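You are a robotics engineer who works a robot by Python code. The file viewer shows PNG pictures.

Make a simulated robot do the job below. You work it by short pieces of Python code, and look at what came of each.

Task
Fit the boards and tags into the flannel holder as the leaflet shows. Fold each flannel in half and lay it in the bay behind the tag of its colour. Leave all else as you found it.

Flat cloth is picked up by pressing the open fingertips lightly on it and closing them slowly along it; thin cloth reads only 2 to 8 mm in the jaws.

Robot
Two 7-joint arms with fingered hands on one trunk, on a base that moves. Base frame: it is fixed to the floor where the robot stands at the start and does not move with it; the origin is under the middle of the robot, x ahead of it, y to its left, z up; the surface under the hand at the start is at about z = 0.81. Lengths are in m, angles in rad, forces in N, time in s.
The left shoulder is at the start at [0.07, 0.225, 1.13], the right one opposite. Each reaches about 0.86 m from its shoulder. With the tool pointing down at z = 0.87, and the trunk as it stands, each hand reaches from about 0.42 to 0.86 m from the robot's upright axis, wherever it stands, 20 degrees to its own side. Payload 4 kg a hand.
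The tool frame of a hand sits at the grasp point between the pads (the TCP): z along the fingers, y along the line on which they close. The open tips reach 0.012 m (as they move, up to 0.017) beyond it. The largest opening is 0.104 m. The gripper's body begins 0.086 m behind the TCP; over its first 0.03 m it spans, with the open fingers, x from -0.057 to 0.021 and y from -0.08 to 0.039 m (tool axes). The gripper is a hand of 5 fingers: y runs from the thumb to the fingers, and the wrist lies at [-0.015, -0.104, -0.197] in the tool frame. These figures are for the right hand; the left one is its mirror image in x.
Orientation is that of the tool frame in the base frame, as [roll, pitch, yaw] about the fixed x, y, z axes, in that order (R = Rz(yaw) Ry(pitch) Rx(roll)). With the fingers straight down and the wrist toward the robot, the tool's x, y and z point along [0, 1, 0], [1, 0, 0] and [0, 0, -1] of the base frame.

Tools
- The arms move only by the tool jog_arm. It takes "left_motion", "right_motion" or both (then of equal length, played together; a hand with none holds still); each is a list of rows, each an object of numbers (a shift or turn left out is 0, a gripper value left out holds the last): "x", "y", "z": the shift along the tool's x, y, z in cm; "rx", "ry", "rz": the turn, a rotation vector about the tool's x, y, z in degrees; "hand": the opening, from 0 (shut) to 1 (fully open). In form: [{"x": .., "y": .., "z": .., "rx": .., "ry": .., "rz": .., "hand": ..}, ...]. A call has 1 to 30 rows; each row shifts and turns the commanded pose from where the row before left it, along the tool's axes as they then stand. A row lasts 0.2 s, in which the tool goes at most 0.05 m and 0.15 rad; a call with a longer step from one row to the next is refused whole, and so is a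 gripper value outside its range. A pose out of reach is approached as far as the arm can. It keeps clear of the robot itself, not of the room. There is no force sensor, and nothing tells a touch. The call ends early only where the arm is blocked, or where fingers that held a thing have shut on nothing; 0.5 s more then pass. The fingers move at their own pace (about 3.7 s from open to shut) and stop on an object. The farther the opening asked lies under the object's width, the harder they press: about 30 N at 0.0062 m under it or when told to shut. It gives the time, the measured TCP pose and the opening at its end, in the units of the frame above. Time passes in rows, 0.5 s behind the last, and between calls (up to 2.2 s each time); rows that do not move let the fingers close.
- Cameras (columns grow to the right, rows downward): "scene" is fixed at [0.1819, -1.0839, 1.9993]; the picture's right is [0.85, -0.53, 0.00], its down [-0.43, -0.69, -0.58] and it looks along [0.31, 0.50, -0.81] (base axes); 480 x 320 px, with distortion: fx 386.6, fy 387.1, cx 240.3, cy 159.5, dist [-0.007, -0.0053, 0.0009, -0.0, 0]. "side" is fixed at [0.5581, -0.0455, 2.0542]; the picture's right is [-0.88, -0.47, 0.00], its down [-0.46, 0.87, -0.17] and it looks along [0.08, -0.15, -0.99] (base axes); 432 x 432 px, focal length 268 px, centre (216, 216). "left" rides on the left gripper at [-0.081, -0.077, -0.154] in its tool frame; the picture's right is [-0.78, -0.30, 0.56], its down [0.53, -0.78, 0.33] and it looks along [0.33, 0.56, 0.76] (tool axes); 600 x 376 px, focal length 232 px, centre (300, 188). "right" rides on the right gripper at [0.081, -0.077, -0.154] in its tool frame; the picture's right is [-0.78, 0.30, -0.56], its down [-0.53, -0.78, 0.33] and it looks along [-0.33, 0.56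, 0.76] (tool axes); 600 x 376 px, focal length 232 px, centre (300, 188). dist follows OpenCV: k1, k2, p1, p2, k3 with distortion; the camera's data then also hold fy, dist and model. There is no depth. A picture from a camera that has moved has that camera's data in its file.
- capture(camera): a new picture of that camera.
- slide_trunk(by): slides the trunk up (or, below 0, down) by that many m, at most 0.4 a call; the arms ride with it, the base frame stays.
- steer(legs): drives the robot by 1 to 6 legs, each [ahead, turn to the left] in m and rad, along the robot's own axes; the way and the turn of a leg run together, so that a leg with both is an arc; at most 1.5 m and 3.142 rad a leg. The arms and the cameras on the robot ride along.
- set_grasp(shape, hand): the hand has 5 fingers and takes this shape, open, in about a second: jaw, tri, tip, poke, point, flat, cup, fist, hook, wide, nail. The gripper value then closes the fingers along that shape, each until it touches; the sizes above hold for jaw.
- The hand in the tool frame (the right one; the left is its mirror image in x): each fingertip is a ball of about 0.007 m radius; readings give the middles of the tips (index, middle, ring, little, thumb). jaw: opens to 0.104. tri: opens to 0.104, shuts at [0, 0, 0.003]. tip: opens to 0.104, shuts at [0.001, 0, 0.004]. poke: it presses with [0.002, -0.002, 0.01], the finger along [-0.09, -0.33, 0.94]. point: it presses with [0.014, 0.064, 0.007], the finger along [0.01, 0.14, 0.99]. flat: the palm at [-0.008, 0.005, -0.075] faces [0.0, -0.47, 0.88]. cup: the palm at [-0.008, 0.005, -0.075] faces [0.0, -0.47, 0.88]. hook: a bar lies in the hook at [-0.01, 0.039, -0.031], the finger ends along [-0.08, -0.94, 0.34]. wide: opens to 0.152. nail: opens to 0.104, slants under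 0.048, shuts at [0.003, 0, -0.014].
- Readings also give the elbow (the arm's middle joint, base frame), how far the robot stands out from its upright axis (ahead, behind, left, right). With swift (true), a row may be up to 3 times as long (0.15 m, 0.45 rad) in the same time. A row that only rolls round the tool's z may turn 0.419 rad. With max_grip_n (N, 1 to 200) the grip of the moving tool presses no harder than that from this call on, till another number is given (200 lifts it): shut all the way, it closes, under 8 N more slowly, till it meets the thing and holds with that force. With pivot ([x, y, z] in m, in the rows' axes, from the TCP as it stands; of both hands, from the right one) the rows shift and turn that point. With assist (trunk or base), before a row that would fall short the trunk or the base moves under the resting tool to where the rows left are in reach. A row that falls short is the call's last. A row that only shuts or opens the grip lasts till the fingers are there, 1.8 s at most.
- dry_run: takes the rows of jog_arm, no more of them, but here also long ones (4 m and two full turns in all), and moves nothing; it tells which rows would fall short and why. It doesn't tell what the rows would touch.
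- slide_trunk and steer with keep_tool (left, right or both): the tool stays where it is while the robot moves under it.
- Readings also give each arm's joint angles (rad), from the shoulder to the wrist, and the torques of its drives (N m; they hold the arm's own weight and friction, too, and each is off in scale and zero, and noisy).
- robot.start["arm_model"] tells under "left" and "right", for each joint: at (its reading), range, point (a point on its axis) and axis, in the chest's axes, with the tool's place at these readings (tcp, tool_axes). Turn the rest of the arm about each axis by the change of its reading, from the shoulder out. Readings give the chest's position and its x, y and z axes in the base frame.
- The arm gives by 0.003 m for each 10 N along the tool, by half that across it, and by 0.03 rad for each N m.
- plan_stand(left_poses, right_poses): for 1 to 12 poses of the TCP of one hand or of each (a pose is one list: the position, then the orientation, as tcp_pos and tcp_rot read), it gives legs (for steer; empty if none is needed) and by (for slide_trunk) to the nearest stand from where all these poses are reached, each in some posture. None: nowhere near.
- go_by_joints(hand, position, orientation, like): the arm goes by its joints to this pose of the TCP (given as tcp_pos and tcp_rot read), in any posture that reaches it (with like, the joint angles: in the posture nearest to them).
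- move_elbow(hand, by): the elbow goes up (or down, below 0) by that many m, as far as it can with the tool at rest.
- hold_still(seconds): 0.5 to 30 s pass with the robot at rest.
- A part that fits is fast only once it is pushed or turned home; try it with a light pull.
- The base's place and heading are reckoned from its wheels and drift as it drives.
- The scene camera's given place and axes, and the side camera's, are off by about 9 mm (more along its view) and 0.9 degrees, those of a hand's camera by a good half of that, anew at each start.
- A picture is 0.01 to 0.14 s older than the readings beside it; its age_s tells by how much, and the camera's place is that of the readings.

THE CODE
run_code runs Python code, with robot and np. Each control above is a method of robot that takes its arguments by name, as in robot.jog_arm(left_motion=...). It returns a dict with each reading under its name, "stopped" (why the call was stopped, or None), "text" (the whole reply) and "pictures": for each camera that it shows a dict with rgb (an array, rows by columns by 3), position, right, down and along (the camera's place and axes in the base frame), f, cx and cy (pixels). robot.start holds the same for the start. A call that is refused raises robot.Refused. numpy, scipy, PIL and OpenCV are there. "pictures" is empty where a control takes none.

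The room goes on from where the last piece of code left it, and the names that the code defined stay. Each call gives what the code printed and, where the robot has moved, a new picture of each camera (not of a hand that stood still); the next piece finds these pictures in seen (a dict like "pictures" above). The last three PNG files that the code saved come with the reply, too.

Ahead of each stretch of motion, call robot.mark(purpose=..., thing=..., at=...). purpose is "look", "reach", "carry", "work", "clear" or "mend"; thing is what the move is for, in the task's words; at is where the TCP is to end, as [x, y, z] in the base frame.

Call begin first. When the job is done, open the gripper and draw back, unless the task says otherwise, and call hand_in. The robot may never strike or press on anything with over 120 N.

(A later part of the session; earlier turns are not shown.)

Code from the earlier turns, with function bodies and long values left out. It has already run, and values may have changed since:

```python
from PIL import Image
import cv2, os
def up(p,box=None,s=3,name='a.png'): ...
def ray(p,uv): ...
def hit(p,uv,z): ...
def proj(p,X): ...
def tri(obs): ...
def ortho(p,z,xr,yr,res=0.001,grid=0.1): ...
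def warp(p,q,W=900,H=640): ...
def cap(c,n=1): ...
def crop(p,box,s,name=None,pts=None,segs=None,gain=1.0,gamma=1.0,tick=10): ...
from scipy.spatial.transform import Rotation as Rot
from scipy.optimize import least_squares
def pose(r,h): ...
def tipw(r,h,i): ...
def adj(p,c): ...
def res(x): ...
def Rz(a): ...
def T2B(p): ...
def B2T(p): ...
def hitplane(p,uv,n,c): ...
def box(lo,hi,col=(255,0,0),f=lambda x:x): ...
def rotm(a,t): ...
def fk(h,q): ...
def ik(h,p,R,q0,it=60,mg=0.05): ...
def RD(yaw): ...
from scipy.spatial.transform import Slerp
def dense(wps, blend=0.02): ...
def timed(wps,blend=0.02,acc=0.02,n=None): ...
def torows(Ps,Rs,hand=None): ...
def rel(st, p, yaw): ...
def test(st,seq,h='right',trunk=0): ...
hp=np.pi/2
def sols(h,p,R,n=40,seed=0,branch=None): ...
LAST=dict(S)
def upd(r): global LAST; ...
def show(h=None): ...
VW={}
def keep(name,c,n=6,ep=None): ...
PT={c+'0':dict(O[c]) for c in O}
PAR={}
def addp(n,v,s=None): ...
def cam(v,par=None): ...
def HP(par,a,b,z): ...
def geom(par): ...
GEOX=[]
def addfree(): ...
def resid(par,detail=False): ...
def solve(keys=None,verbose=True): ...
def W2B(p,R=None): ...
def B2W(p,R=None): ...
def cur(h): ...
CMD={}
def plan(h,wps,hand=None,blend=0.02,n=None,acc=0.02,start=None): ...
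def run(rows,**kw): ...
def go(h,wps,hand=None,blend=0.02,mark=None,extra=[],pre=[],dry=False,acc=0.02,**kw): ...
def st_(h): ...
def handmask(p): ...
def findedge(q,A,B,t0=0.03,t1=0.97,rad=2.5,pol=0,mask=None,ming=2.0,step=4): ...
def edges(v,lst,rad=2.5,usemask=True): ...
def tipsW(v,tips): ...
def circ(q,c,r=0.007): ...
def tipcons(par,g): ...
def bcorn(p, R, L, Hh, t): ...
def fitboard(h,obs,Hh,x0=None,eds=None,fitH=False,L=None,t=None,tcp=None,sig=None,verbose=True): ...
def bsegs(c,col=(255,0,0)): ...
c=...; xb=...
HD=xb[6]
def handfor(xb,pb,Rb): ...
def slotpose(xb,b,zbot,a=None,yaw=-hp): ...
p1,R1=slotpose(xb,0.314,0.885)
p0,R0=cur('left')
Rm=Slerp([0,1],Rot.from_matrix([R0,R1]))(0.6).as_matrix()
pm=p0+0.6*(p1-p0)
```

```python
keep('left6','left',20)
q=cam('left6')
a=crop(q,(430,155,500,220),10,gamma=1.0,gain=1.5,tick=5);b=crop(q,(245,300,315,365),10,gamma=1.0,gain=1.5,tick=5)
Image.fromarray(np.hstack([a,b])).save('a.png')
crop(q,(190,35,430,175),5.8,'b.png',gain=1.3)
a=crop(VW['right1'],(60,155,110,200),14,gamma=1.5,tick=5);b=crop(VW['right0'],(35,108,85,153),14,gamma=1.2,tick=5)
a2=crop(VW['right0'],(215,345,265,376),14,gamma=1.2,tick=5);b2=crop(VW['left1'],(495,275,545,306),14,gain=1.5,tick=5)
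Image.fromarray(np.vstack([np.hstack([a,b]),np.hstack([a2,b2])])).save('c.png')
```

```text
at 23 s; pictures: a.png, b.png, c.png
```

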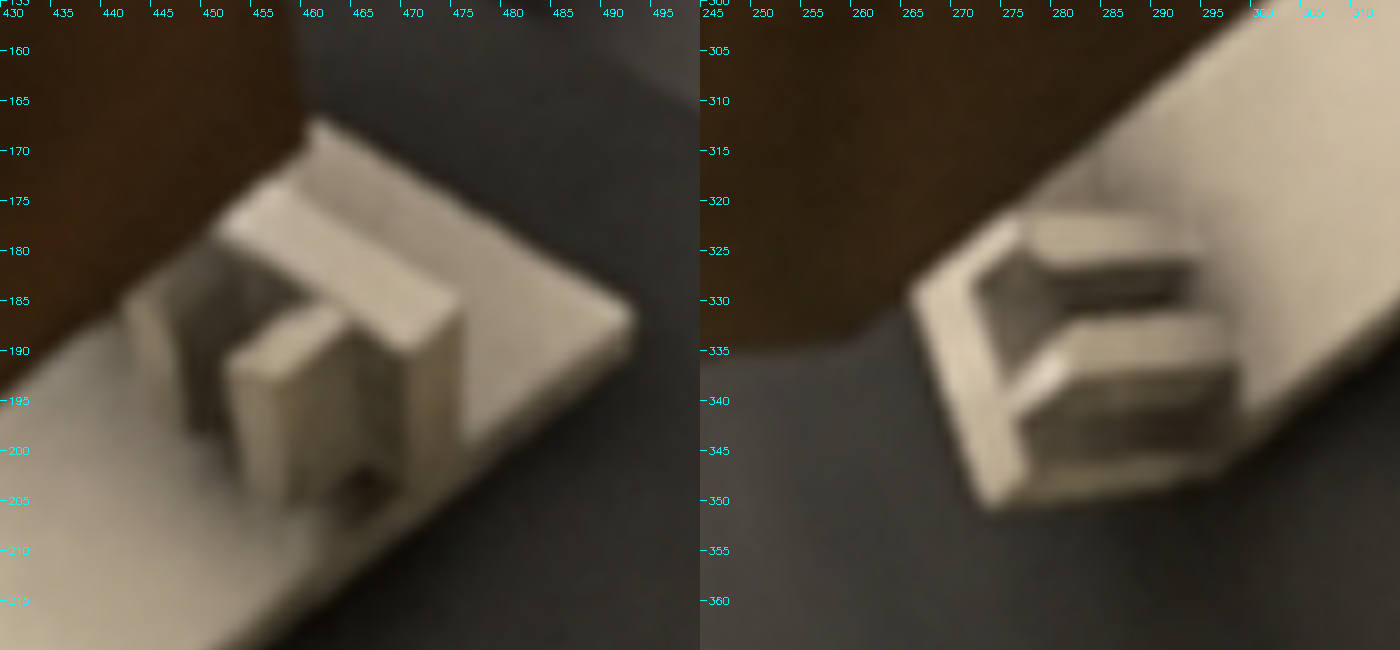

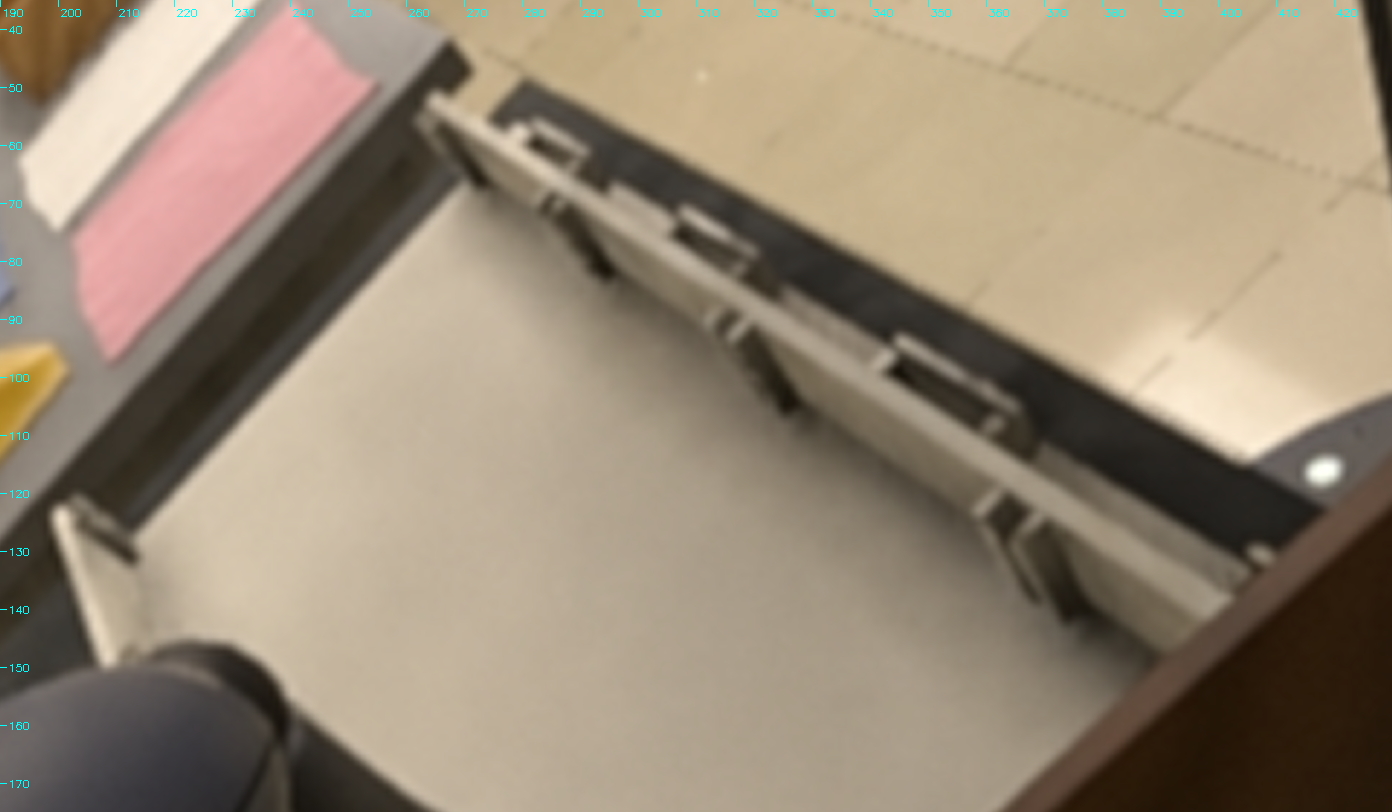

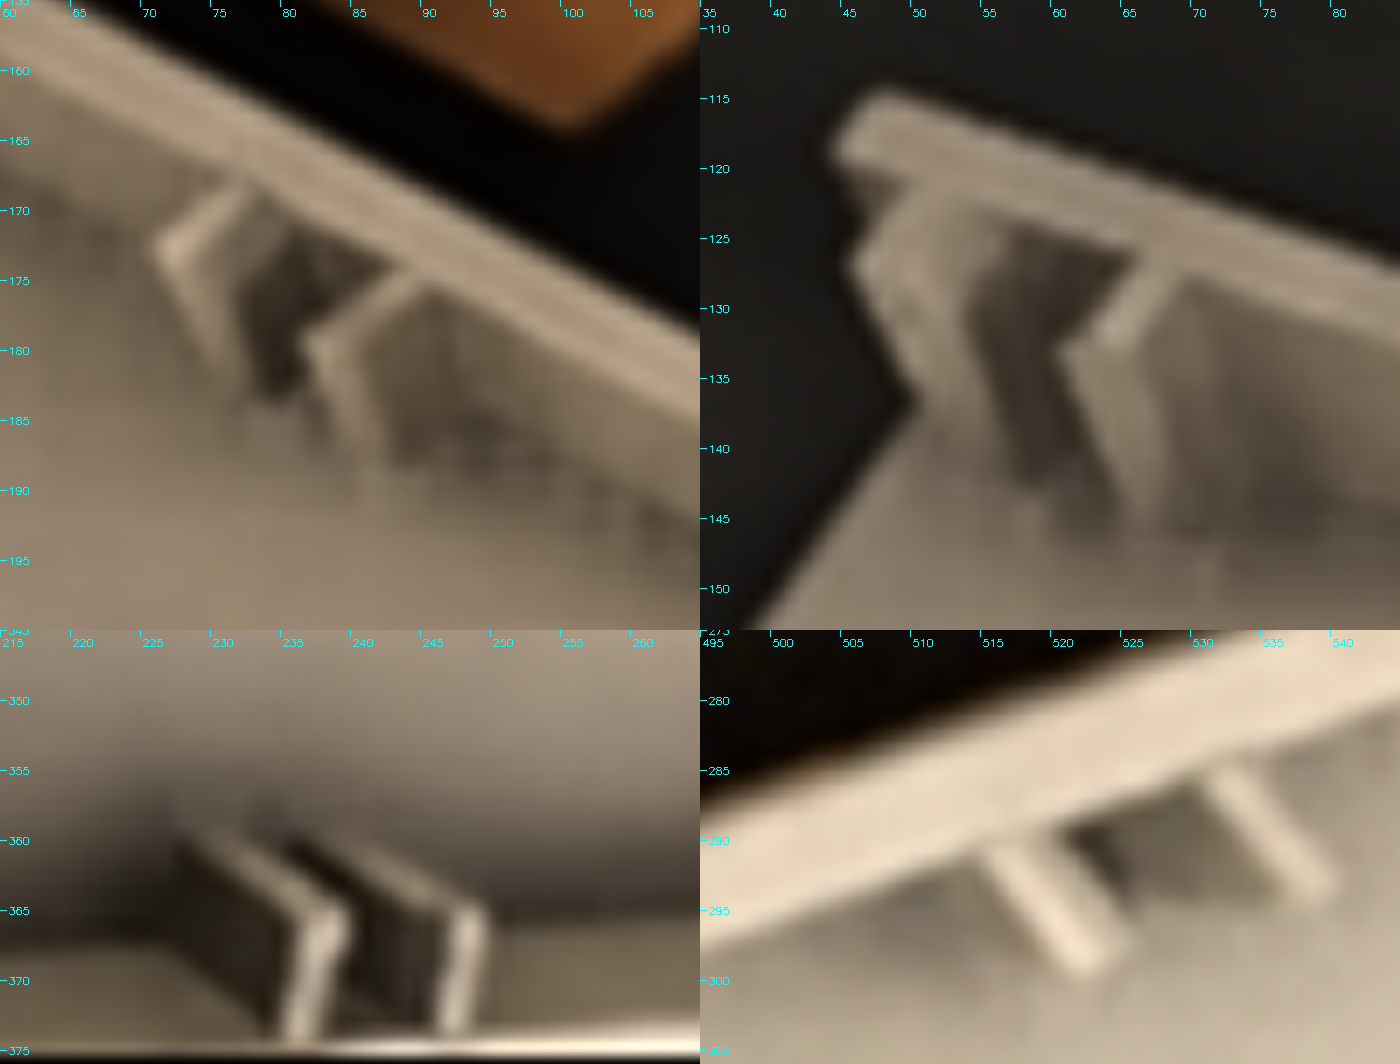

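```python
addp('pitch',0.155,0.005);addp('ro',0.0082,0.002);addp('rp',0.012,0.003);addp('rw',0.003,0.001)
def ribs(par,g):
    D=par['hD'][0];zw=par['hzw'][0];zf=par['hzf'][0];ro=par['ro'][0];rp=par['rp'][0];rw=par['rw'][0]
    for j in range(5):
        b=(2-j)*par['pitch'][0]
        for w,a0,sa in(('B',0,-1),('F',-D,1)):
            for sn,s in(('l',1),('r',-1)):
                n='s%d%s%s'%(j,w,sn)
                g[n+'t']=HP(par,a0+sa*rp,b+s*ro,zw);g[n+'w']=HP(par,a0,b+s*ro,zw)
                g[n+'T']=HP(par,a0+sa*rp,b+s*(ro+rw/2),zw);g[n+'W']=HP(par,a0,b+s*(ro+rw/2),zw);g[n+'b']=HP(par,a0+sa*rp,b+s*(ro+rw/2),zf)
GEOX.append(ribs)
PT['left6']=dict(s0FlT=(457.5,193.3),s0FlW=(465.7,187.3),s0Flb=(458.2,206),hWiL=(470.5,190.5),hWoL=(476.3,184.8),hFL=(493.8,186.7),s0BlT=(282.3,337.3),s0BlW=(276.7,342.5),s0Blb=(299.3,336),hBiL=(278,348),hBL=(273.5,351.6),hBR=(198.7,123.3),hWoR=(265.3,50.3),tNR=(280.7,48.7),s1Flt=(366.5,126.8),s1Frt=(358.5,123),s2Flt=(316,93.3),s2Frt=(312,90.7),yNR=(562,242.5))
PT['right1'].update(s3Blt=(71.8,173.3),s3Brt=(83.5,180),s3Blw=(77.7,168),s3Brw=(89.7,174.3))
PT['right0'].update(s0Brt=(64,132.5),s0Brw=(67.8,126.7),s0BlT=(45.5,127),s2Flt=(237.5,364.7),s2Frt=(248.7,364.7),hBiL=(44.2,119))
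PT['left1'].update(s2Brt=(539.3,293.7),s2Brw=(532.7,284.8),s2Blt=(522,299),s2Blw=(516,290.3))
solve(verbose=False)
edges('left6',[('hFR','hBfR',0.2,0.9),('hFL','hBfL',0.17,0.85),('hWiL','hWiR',0.13,0.9)],rad=1.5)
edges('left1',[('hBL','hBR'),('hBiL','hBiR')],rad=1.5)
edges('right0',[('hWiL','hWiR',0.5,0.98),('hBiL','hBiR',0.02,0.75),('hBL','hBR',0.02,0.75)],rad=1.5,usemask=False)
solve();print(resid(PAR,True));print(np.round(tipcons(PAR,None),1))
xb,c=fitboard('left',{'left6':dict(Rtn=(450.5,103.5),Rtf=(444.5,100.3),Rbn=(461,170),Ltn=(184.5,341.5),Lbn=(260.5,334.3))},HD,x0=xb[:6],fitH=True,
  eds={'left6':[('Rtf','Ltf',0.03,0.42),('Rtn','Rbn'),('Ltn','Lbn'),('Rbn','Lbn',0.03,0.98)]})
def hframe(p): H=PAR['H'];return Rz(H[2]).T@(np.array(p)-[H[0],H[1],0])
def report(c):
    for k in('Rb','Lb','Rt','Lt'): print(k,hframe((c[k+'n']+c[k+'f'])/2).round(4),end='; ')
    print('\nD',PAR['hD'],'pitch',PAR['pitch'],'zw',PAR['hzw'],'zf',PAR['hzf'])
report(c)
```

```text
rms 0.7291880931422392
c_scene [ 0.      0.0004 -0.003  -0.0117 -0.005  -0.0176] +- [3.  3.8 1.8 2.5 2.1 1.5]
c_side [ 0.0025  0.0091  0.0006 -0.0113  0.0055 -0.0179] +- [3.5 3.  1.6 2.4 2.8 1.5]
c_left [-0.0014 -0.0031  0.0087  0.0004 -0.0021  0.0042] +- [0.4 0.4 0.6 0.8 0.5 0.9]
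c_right [-0.0003 -0.0037 -0.0023  0.0026 -0.0015  0.0013] +- [0.6 0.6 0.8 1.5 1.2 0.9]
e0 [-0.0137 -0.0019  0.0105] +- [0.6 0.8 1.1]
zt [0.8024] +- [1.4]
H [ 0.4986 -0.5475  0.01  ] +- [0.3 0.3 1.1]
hL [0.6544] +- [0.6]
htw [0.0083] +- [0.2]
hzw [0.851] +- [0.8]
hzf [0.8112] +- [0.8]
hD [0.2794] +- [0.4]
hlip [0.3099] +- [0.6]
Bl1 [ 0.5478 -0.5282  0.0113] +- [0.3 0.6 1.9]
Bl2 [ 0.5826 -0.5279  0.0107] +- [0.3 0.3 1.3]
Bl3 [ 0.6176 -0.5274  0.0092] +- [0.3 0.3 1.7]
Bd1 [ 0.6526 -0.5272  0.0078] +- [0.5 0.4 2.7]
Bd2 [ 0.6871 -0.527   0.0142] +- [0.5 0.4 2.1]
bL [0.2747] +- [0.4]
bzl [0.8788] +- [0.7]
bzd [0.9031] +- [0.8]
bt [0.006] +- [0.1]
pitch [0.1558] +- [0.2]
ro [0.0083] +- [0.2]
rp [0.0099] +- [0.2]
rw [0.0029] +- [0.8]
{'scene0': {'l1L': [-1.2, -0.5], 'tr': [-1.4, 0.6]}, 'side0': {}, 'right0': {'s2Flt': [-0.1, 1.1]}, 'left0': {}, 'left1': {'fBL': [-0.2, -1.2], 'd2L': [-1.1, 0.3], 'd1R': [0.8, -1.4], 'qFR': [-1.1, 0.0]}, 'right1': {'d1R': [-0.3, 1.3], 'l3R': [-1.5, 0.5], 's3Brt': [1.0, -0.2]}, 'left2': {'d2R': [-0.3, -1.2]}, 'left3': {'d1Rf': [-1.3, -0.2], 'd1Rn': [0.5, 1.5], 'l3Rf': [-1.7, -0.7], 'l3Rn': [0.2, 1.1], 'l2Rf': [-1.2, -0.9], 'l2Rn': [1.5, 1.4], 'kNL': [0.2, 1.1], 'd2Lf-d2Rf': [-0.45, -0.89]}, 'left6': {'s0Flb': [1.3, 0.9], 'hWoL': [1.2, -0.0], 'tNR': [-0.3, -1.8], 's1Flt': [-1.7, 1.3]}}
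[-0.2  0.3  0.3 -0.3  0.1  0.2 -1.6 -0.4 -0.9  0.6 -0.3  0.1  0.3  0.6  0.9 -0.8]
pos mm [ 2.   0.2 -5.7] rot deg [  3.35   1.1  -11.73] H 0.0933 sd [0.6 0.4 0.5] [0.26 0.27 0.16] res [ 1.9  0.5 -0.4  0.   0.  -0.8  0.5  1.1 -0.7 -0.1  0.5 -1.5 -0.  -0.1 -0.   0.4  0.   0.6]
Rb [-0.2781  0.3164  0.8891]; Lb [-0.0036  0.3097  0.8801]; Rt [-0.275   0.3177  0.9823]; Lt [-0.0006  0.3109  0.9734]; 
D [0.2794] pitch [0.1558] zw [0.851] zf [0.8112]
at 23 s; pictures: none, as the robot has not moved
```

```python
PIT=PAR['pitch'][0]
def predobs(v,xb,h='left',Hh=None):
    p,R=cur(h);return bcorn(p+R@xb[:3],R@Rot.from_rotvec(xb[3:6]).as_matrix(),PAR['bL'][0],xb[6],0.006)
BE=[('Rtf','Ltf',0.03,0.42),('Rtn','Rbn'),('Ltn','Lbn'),('Rbn','Lbn',0.06,0.94)]
def measure(v,xb,n=12,eds=None,pic=True):
    keep(v,'left',n)
    x,c=fitboard('left',{},xb[6],x0=xb[:6],eds={v:eds or BE},sig=[0.004,0.0005,0.002,0.1,0.1,0.1])
    report(c)
    if pic:
        q=cam(v);g=geom(PAR);sg=bsegs(c)+[(g[n+'t'],g[n+'w'],(0,255,0)) for n in['s%d%s%s'%(j,w,s) for j in range(5) for w in 'BF' for s in 'lr']]
        a=proj(q,c['Rbn']);b=proj(q,c['Lbn'])
        i1=np.hstack([crop(q,(int(z[0])-35,int(z[1])-30,int(z[0])+35,int(z[1])+30),8,gain=1.3,gamma=0.8,segs=sg) for z in(a,b)])
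        i2=crop(q,(150,70,550,376),2.8,gain=1.3,gamma=0.7,segs=bsegs(c),tick=20)
        Image.fromarray(np.vstack([i1,i2])).save('a.png')
    return x,c
p1,R1=slotpose(xb,2*PIT,0.858)
r=go('left',[(p1,R1,0.012)],mark=('carry','end board'))
xb,c=measure('left7',xb)
```

```text
3 rows; err mm [-0.4  0.2 -0.2] rot deg [-0.28 -0.06 -0.23]
left [ 0.3534 -0.2369  0.9454] yaw -101.37 open 0.0 q [0.667, 1.347, -0.67, 1.843, 2.103, -1.497, -1.384] tq [8.91, 12.74, 4.18, 1.05, 0.98, -0.07, -0.15] elb [ 0.1  -0.03  1.12] chest z 1.1791 t 24.5
pos mm [ 2.9 -0.1 -5.6] rot deg [  2.95   1.42 -11.74] H 0.0933 sd [0.7 0.4 0.7] [0.2  0.37 0.19] res [ 0.2 -0.8  0.5 -0.7 -0.3  0.9  0.1  0.9]
Rb [-0.2758  0.3112  0.8568]; Lb [-0.0011  0.3103  0.8584]; Rt [-0.2764  0.3124  0.9501]; Lt [-0.0017  0.3114  0.9517]; 
D [0.2794] pitch [0.1558] zw [0.851] zf [0.8112]
at 24 s; pictures: scene, left, side, a.png
```

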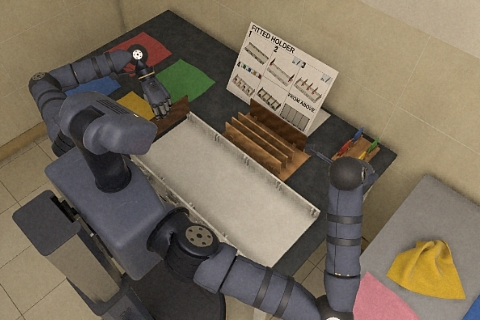

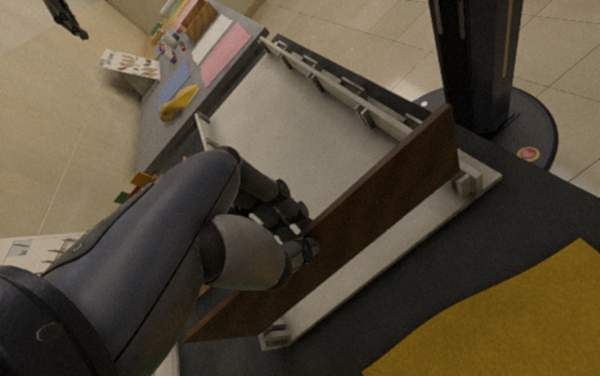

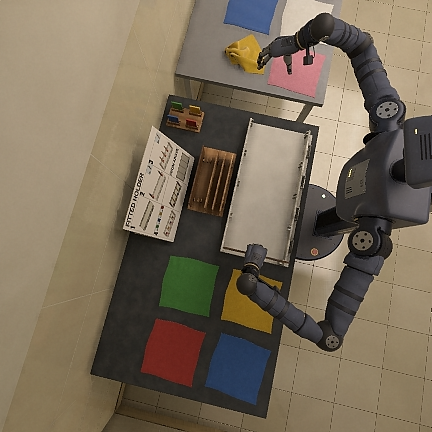

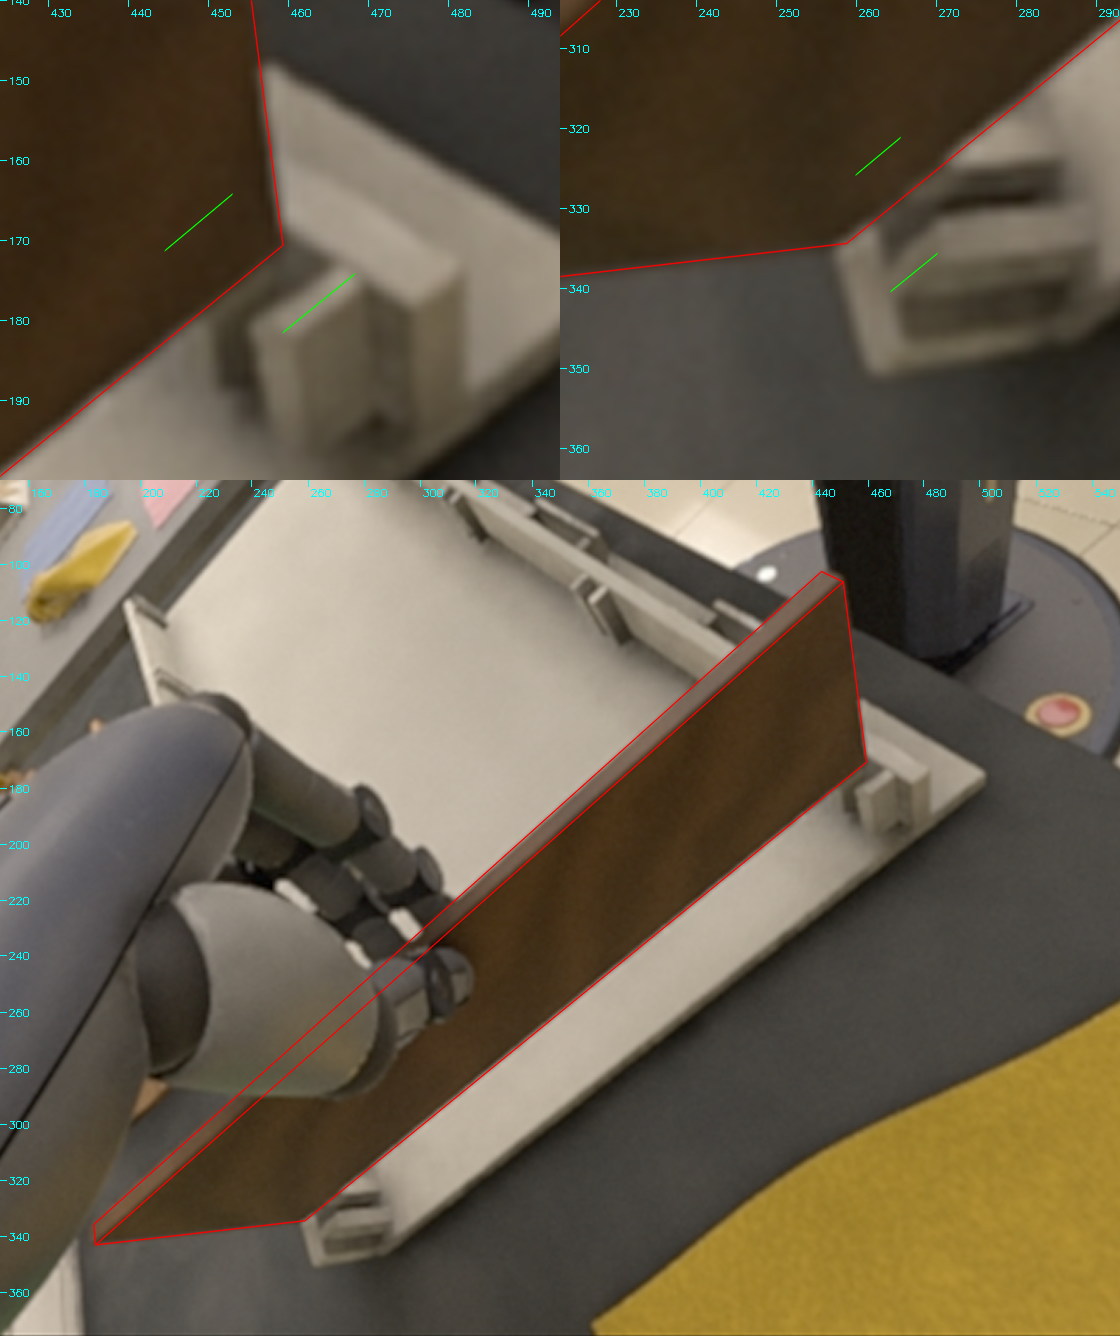

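```python
p1,R1=slotpose(xb,2*PIT,0.853);p2,R2=slotpose(xb,2*PIT,0.826)
r=go('left',[(p1,R1,0.004),(p2,R2,0.006)],mark=('carry','end board'),blend=0.002)
print(LAST['left_fingertips'])
BE2=[('Rtf','Ltf',0.03,0.42),('Rtn','Rbn',0.05,0.55),('Ltn','Lbn',0.05,0.55),('Rbn','Lbn',0.12,0.88)]
xb,c=measure('left8',xb,eds=BE2)
```

```text
6 rows; err mm [0.1 0.3 0.1] rot deg [ 0.02 -0.2   0.02]
left [ 0.3528 -0.237   0.9139] yaw -101.14 open 0.0 q [0.613, 1.332, -0.696, 1.831, 2.058, -1.447, -1.421] tq [9.5, 12.32, 4.08, 0.86, 0.76, -0.16, -0.14] elb [ 0.1  -0.03  1.11] chest z 1.1791 t 26.1
[[-0.0056, 0.0084, 0.0037], [0.0122, 0.0051, 0.0031], [0.0275, 0.0035, -0.0001], [0.0422, 0.0031, -0.0121], [0.0001, -0.0084, 0.0033]]
pos mm [ 3.3 -0.4 -5.1] rot deg [  1.98   0.97 -11.61] H 0.0933 sd [0.8 0.5 0.7] [0.24 0.47 0.23] res [ 0.2 -0.6  0.5 -0.7 -0.2  0.6 -0.1  0.8]
Rb [-0.2772  0.3108  0.8264]; Lb [-0.0025  0.3102  0.8248]; Rt [-0.2766  0.3123  0.9197]; Lt [-0.0019  0.3117  0.9181]; 
D [0.2794] pitch [0.1558] zw [0.851] zf [0.8112]
at 26 s; pictures: scene, left, side, a.png
```

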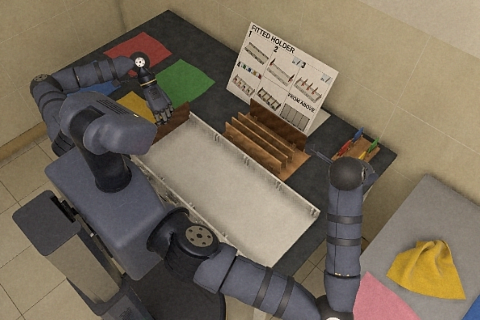

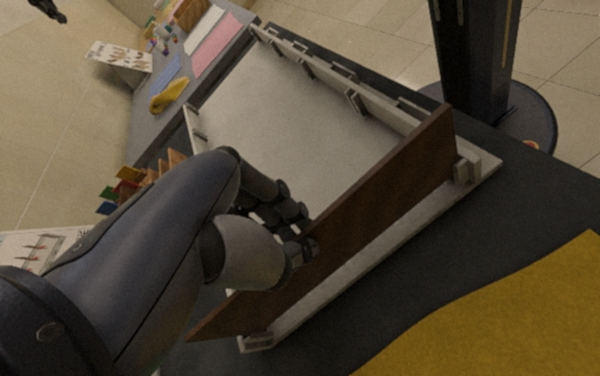

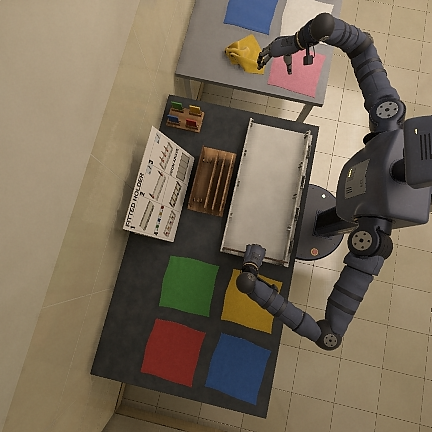

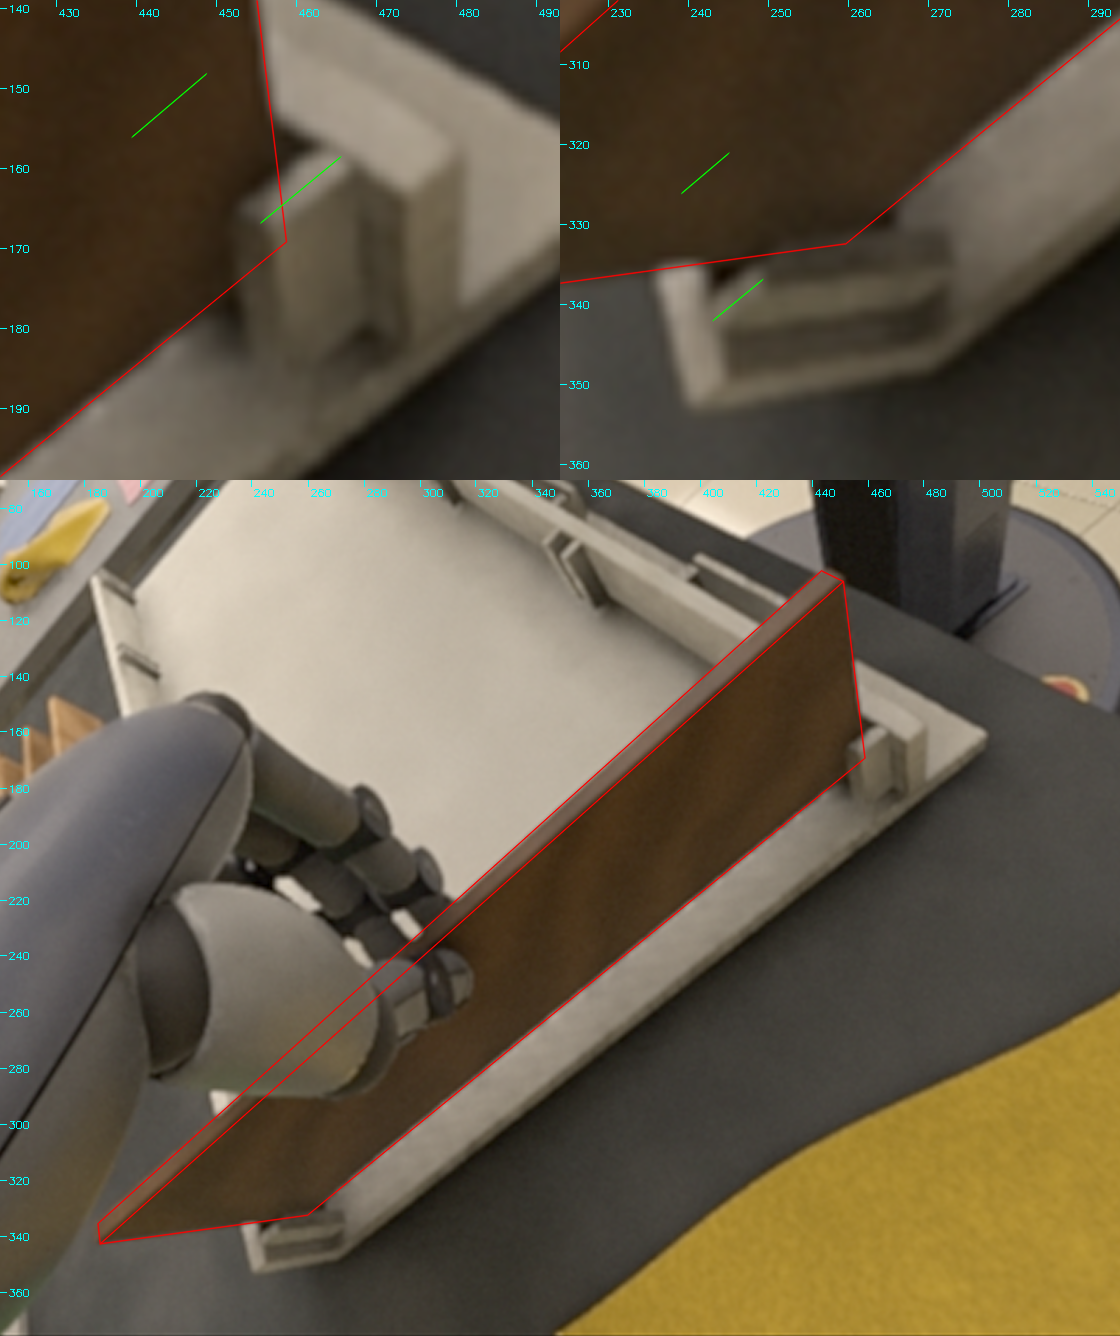

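```python
def force(h,tq0):
    x,R_,pts,axs=fk(h,np.array(LAST[h+'_joint angles']));J=np.cross(axs,x-pts).T
    d=np.array(LAST[h+'_joint torques'])-np.array(tq0);w=np.array([1,1,1,1,2,2,2.])
    F=-np.linalg.lstsq(J.T*w[:,None],d*w,rcond=None)[0];return F.round(1)  # force on the hand, chest axes
tq0=LAST['left_joint torques']
p0,R0=cur('left')
r=go('left',[(p0+[0,0,-0.0145-0.005],R2,0.004)],mark=('work','end board'),extra=[{}])
print(force('left',tq0),LAST['left_fingertips'])
xb,c=measure('left9',xb,eds=BE2)
```

```text
6 rows; err mm [ 0.1 -0.2  4. ] rot deg [ 0.   -0.31  0.02]
left [ 0.3529 -0.2372  0.8984] yaw -101.14 open 0.0 q [0.614, 1.328, -0.744, 1.815, 2.047, -1.41, -1.456] tq [6.78, 12.31, 1.73, 0.69, 0.0, -0.09, -0.26] elb [ 0.1  -0.03  1.11] chest z 1.1799 t 27.5
[ 0.7 -0.2  7.3] [[-0.0057, 0.0072, 0.0043], [0.0125, 0.0044, 0.0031], [0.0265, 0.0031, -0.0009], [0.0422, 0.0031, -0.0121], [0.0001, -0.0084, 0.0033]]
pos mm [ 3.7 -0.4 -5.3] rot deg [  2.38   1.2  -11.54] H 0.0933 sd [0.7 0.4 0.6] [0.22 0.42 0.21] res [ 0.2 -0.2  0.2 -0.3  0.4 -0.1 -0.3  0.5]
Rb [-0.276   0.3112  0.8102]; Lb [-0.0013  0.3103  0.8104]; Rt [-0.2761  0.3121  0.9035]; Lt [-0.0013  0.3112  0.9037]; 
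D [0.2794] pitch [0.1558] zw [0.851] zf [0.8112]
at 27 s; pictures: scene, left, side, a.png
```

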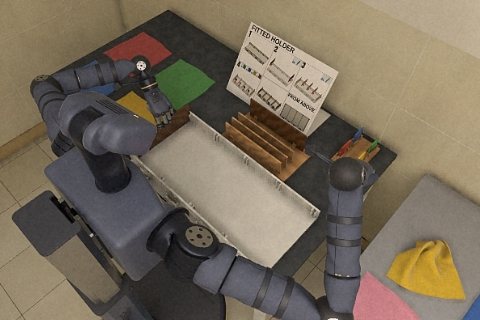

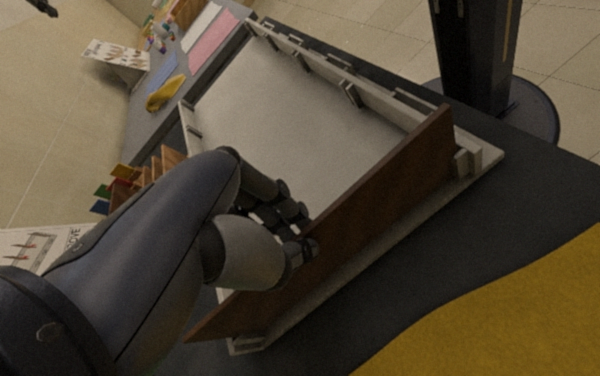

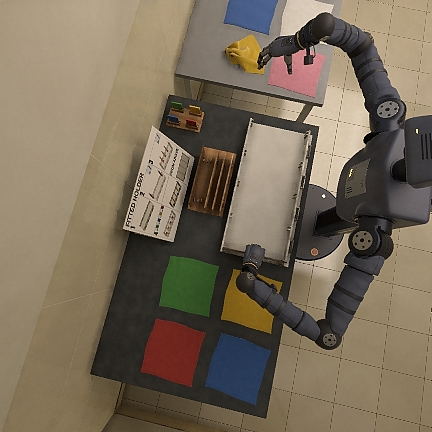

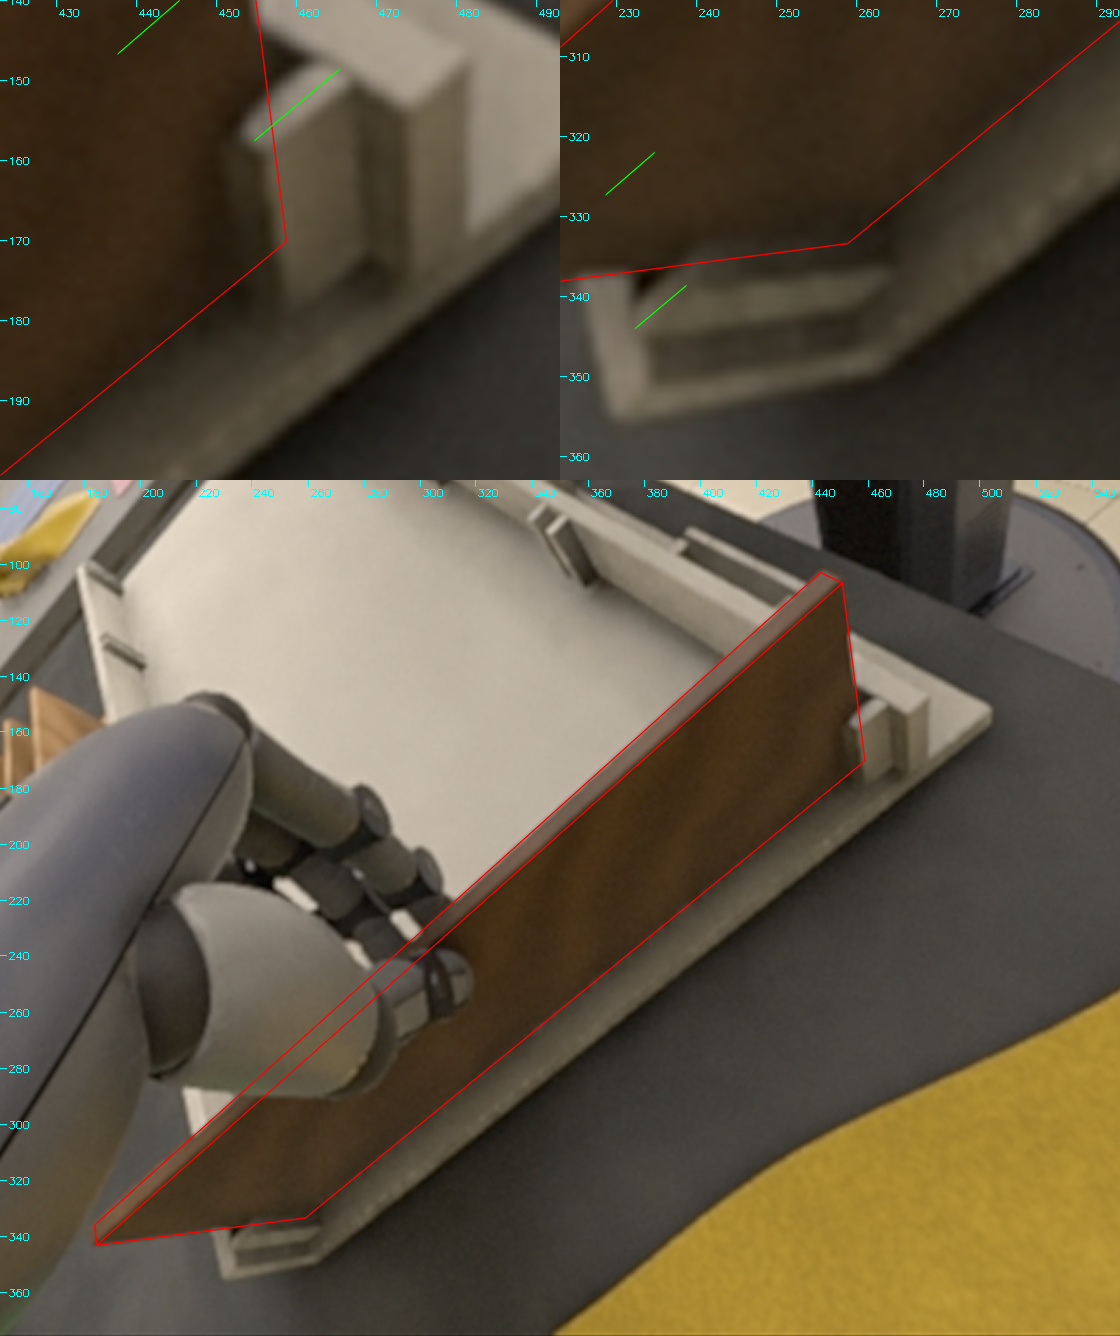

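```python
pc=B2W(CMD['left'][0])
r=go('left',[(pc+[0,0,0.004+0.003],R2,0.004)],mark=('work','end board'),extra=[{}])
print(force('left',tq0),LAST['left_fingertips'])
xb,c=measure('left10',xb,eds=BE2,pic=False)
```

```text
3 rows; err mm [-0.1  0.3 -0.5] rot deg [ 0.02 -0.2   0.02]
left [ 0.3527 -0.2366  0.9009] yaw -101.14 open 0.0 q [0.618, 1.332, -0.74, 1.82, 2.051, -1.415, -1.447] tq [9.54, 13.03, 4.19, 1.28, 0.94, -0.22, -0.19] elb [ 0.1  -0.03  1.11] chest z 1.1796 t 28.2
[ 0.9 -0.4 -1.3] [[-0.0057, 0.0072, 0.0043], [0.0125, 0.0044, 0.0031], [0.0265, 0.0031, -0.0009], [0.0422, 0.0031, -0.0121], [0.0001, -0.0084, 0.0033]]
miss left10 ('Rbn', 'Lbn', 0.12, 0.88)
pos mm [ 3.2 -0.2 -4.6] rot deg [  1.94   1.65 -11.69] H 0.0933 sd [0.8 0.4 0.8] [0.43 0.39 0.24] res [-0.1  0.   0.1 -0.1  0.2 -0.1]
Rb [-0.2763  0.3105  0.8114]; Lb [-0.0017  0.3104  0.8129]; Rt [-0.2769  0.3121  0.9046]; Lt [-0.0022  0.312   0.9062]; 
D [0.2794] pitch [0.1558] zw [0.851] zf [0.8112]
at 28 s; pictures: scene, side
```

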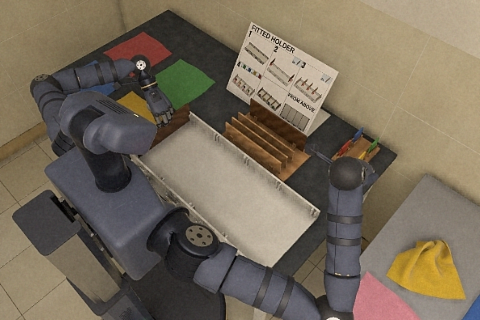

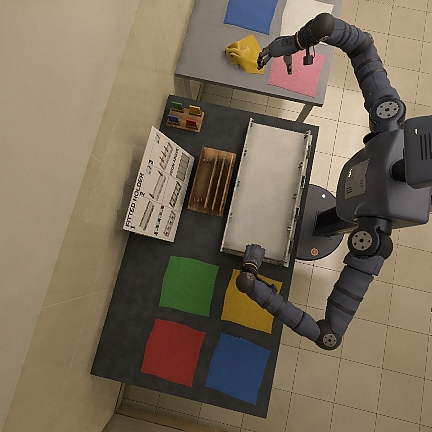

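```python
def shift(a,b,box):
    x0,y0,x1,y1=box
    A=cv2.cvtColor(VW[a]['rgb'],cv2.COLOR_RGB2GRAY).astype(np.float32);B=cv2.cvtColor(VW[b]['rgb'],cv2.COLOR_RGB2GRAY).astype(np.float32)
    Wm=np.float32([[1,0,x0],[0,1,y0]])
    cc,Wm=cv2.findTransformECC(A[y0:y1,x0:x1].copy(),B,Wm,cv2.MOTION_TRANSLATION,(3,100,1e-6),None,1)
    return (Wm[:,2]-[x0,y0]).round(2),round(cc,3)
for a,b in(('left8','left9'),('left9','left10')):
    print(a,b,'board Rt',shift(a,b,(436,96,458,114)),'board Lt',shift(a,b,(182,332,205,347)),'thumb',shift(a,b,(300,235,325,265)))
g=geom(PAR)
for n,bx in(('hFL',(492,142,512,162)),('hBL',(222,345,245,361))):
    print(n,shift('left9','left10',bx),(proj(cam('left10'),g[n])-proj(cam('left9'),g[n])).round(2))
print('1 mm along z at Rt, Lt:',[ (proj(cam('left10'),c[k]+[0,0,-0.001])-proj(cam('left10'),c[k])).round(2) for k in('Rtn','Ltn')])
```

```text
left8 left9 board Rt (array([-1.38, -9.8 ]), 0.823) board Lt (array([-1.37,  0.67]), 0.987) thumb (array([0.08, 0.06]), 0.96)
left9 left10 board Rt (array([-0.46,  2.12]), 0.982) board Lt (array([-0.53, -0.1 ]), 0.995) thumb (array([0.03, 0.01]), 0.992)
hFL (array([-1.24,  1.72]), 0.997) [-1.4   2.11]
hBL (array([ 0.93, -0.82]), 0.991) [ 1.29 -0.82]
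1 mm along z at Rt, Lt: [array([0.13, 0.99]), array([ 1.07, -0.13])]
at 28 s; pictures: none, as the robot has not moved
```

```python
pc=B2W(CMD['left'][0]);print(pc)
r=go('left',[(np.r_[pc[:2],0.8984-0.010],R2,0.004)],mark=('work','end board'),extra=[{}])
print(force('left',tq0),LAST['left_fingertips'])
xb,c=measure('left11',xb,eds=BE2)
print('board Lt',shift('left9','left11',(182,332,205,347)),shift('left9','left11',(436,96,452,108)))
```

```text
[ 0.3528 -0.237   0.9014]
5 rows; err mm [ 1.6 -0.2  9.3] rot deg [-0.05 -0.59 -0.1 ]
left [ 0.3544 -0.2372  0.8977] yaw -101.27 open 0.0 q [0.611, 1.325, -0.74, 1.81, 2.046, -1.408, -1.461] tq [3.91, 10.62, -1.53, 0.18, -0.95, -0.54, -0.13] elb [ 0.1  -0.03  1.11] chest z 1.1798 t 29.7
[ 2.   0.7 16.6] [[-0.0066, 0.0082, 0.0046], [0.0089, 0.0061, 0.0037], [0.027, 0.0015, 0.0005], [0.0422, 0.0031, -0.0121], [-0.0023, -0.0073, 0.0026]]
pos mm [ 2.4  0.5 -6.4] rot deg [  2.54   0.37 -11.48] H 0.0933 sd [0.7 0.5 0.6] [0.22 0.42 0.22] res [ 0.   0.1 -0.3  0.3 -0.4  0.2  0.1 -0.2]
Rb [-0.2768  0.3114  0.8119]; Lb [-0.0021  0.3096  0.8096]; Rt [-0.276   0.312   0.9052]; Lt [-0.0013  0.3102  0.9029]; 
D [0.2794] pitch [0.1558] zw [0.851] zf [0.8112]
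board Lt (array([ 1.02, -2.01]), 0.993) (array([-0.21, -3.18]), 0.947)
at 30 s; pictures: scene, left, side, a.png
```

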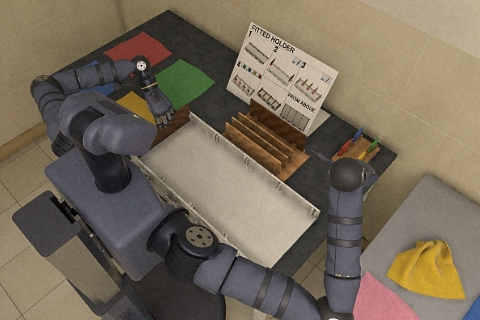

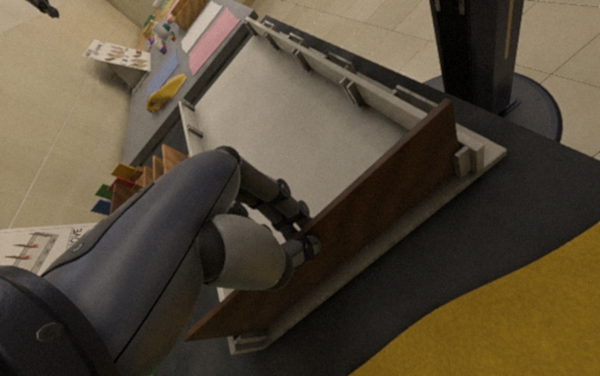

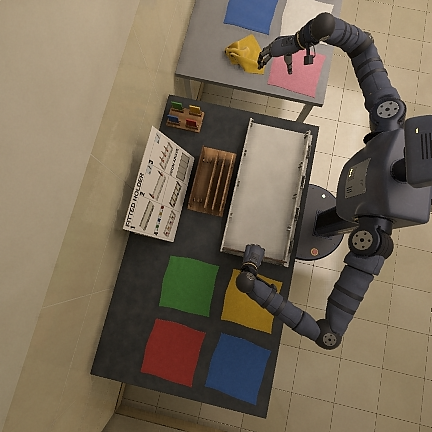

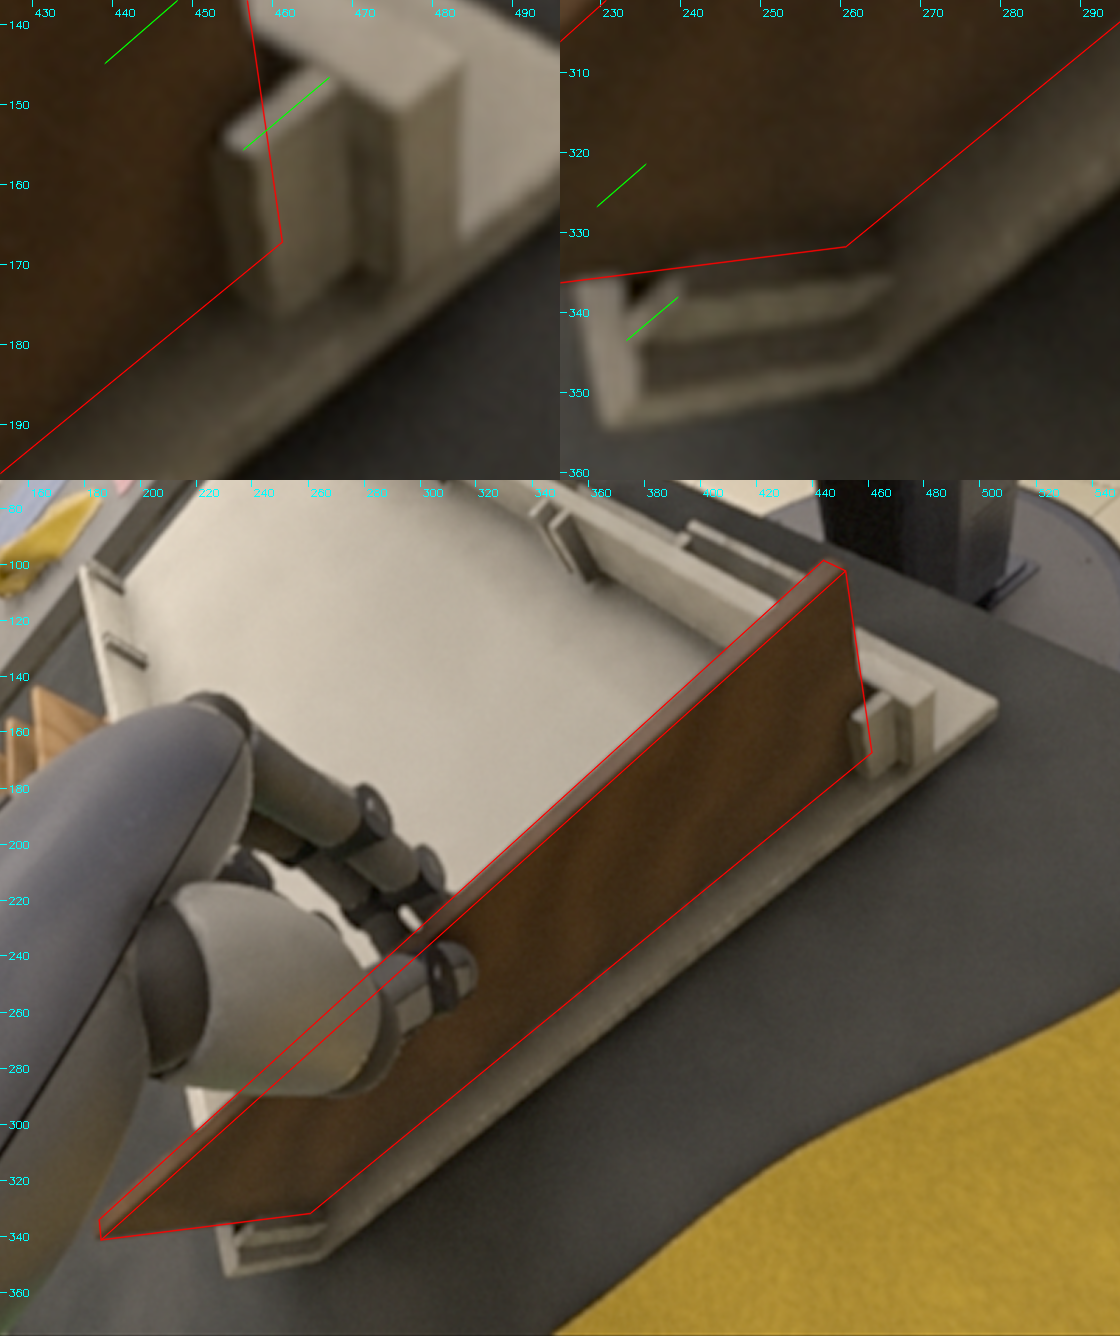

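```python
r=go('left',[(np.r_[pc[:2],0.8977+0.0045],R2,0.005)],mark=('work','end board'),extra=[{}])
print(force('left',tq0),LAST['left_fingertips'])
xb,c=measure('left12',xb,eds=BE2)
print('board Lt',shift('left11','left12',(182,330,205,345)),shift('left11','left12',(438,94,452,106)))
for n,bx in(('hFL',(494,142,514,162)),('hBL',(222,345,245,361))):
    print(n,shift('left11','left12',bx),(proj(cam('left12'),g[n])-proj(cam('left11'),g[n])).round(2))
```

```text
4 rows; err mm [-0.   0.7  0.5] rot deg [ 0.02  0.09 -0.21]
left [ 0.3528 -0.2362  0.9027] yaw -101.35 open 0.0 q [0.62, 1.328, -0.735, 1.815, 2.053, -1.429, -1.445] tq [9.85, 12.01, 4.31, 0.78, 0.82, -0.14, -0.02] elb [ 0.1  -0.03  1.11] chest z 1.1796 t 30.7
[-0.3  0.3 -0.5] [[-0.0045, 0.0085, 0.0041], [0.0131, 0.0056, 0.0045], [0.0278, 0.0035, 0.0006], [0.0422, 0.0031, -0.0121], [-0.0009, -0.0074, 0.0027]]
pos mm [ 3.9  0.1 -6.1] rot deg [  2.02   1.16 -12.05] H 0.0933 sd [0.6 0.4 0.6] [0.2  0.38 0.19] res [ 0.2 -0.4  0.  -0.  -0.5  0.5  0.   0.2]
Rb [-0.2768  0.3105  0.8165]; Lb [-0.0021  0.3109  0.8143]; Rt [-0.276   0.3119  0.9098]; Lt [-0.0013  0.3124  0.9076]; 
D [0.2794] pitch [0.1558] zw [0.851] zf [0.8112]
Traceback (most recent call last):
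  File "code33", line 5, in <module>
    print('board Lt',shift('left11','left12',(182,330,205,345)),shift('left11','left12',(438,94,452,106)))
                                                                ~~~~~^^^^^^^^^^^^^^^^^^^^^^^^^^^^^^^^^^^^
  File "code31", line 6, in shift
    cc,Wm=cv2.findTransformECC(A[y0:y1,x0:x1].copy(),B,Wm,cv2.MOTION_TRANSLATION,(3,100,1e-6),None,1)
          ~~~~~~~~~~~~~~~~~~~~^^^^^^^^^^^^^^^^^^^^^^^^^^^^^^^^^^^^^^^^^^^^^^^^^^^^^^^^^^^^^^^^^^^^^^^
cv2.error: OpenCV(4.12.0) /io/opencv/modules/video/src/ecc.cpp:589: error: (-7:Iterations do not converge) The algorithm stopped before its convergence. The correlation is going to be minimized. Images may be uncorrelated or non-overlapped in function 'findTransformECC'
at 31 s; pictures: scene, left, side, a.png
```

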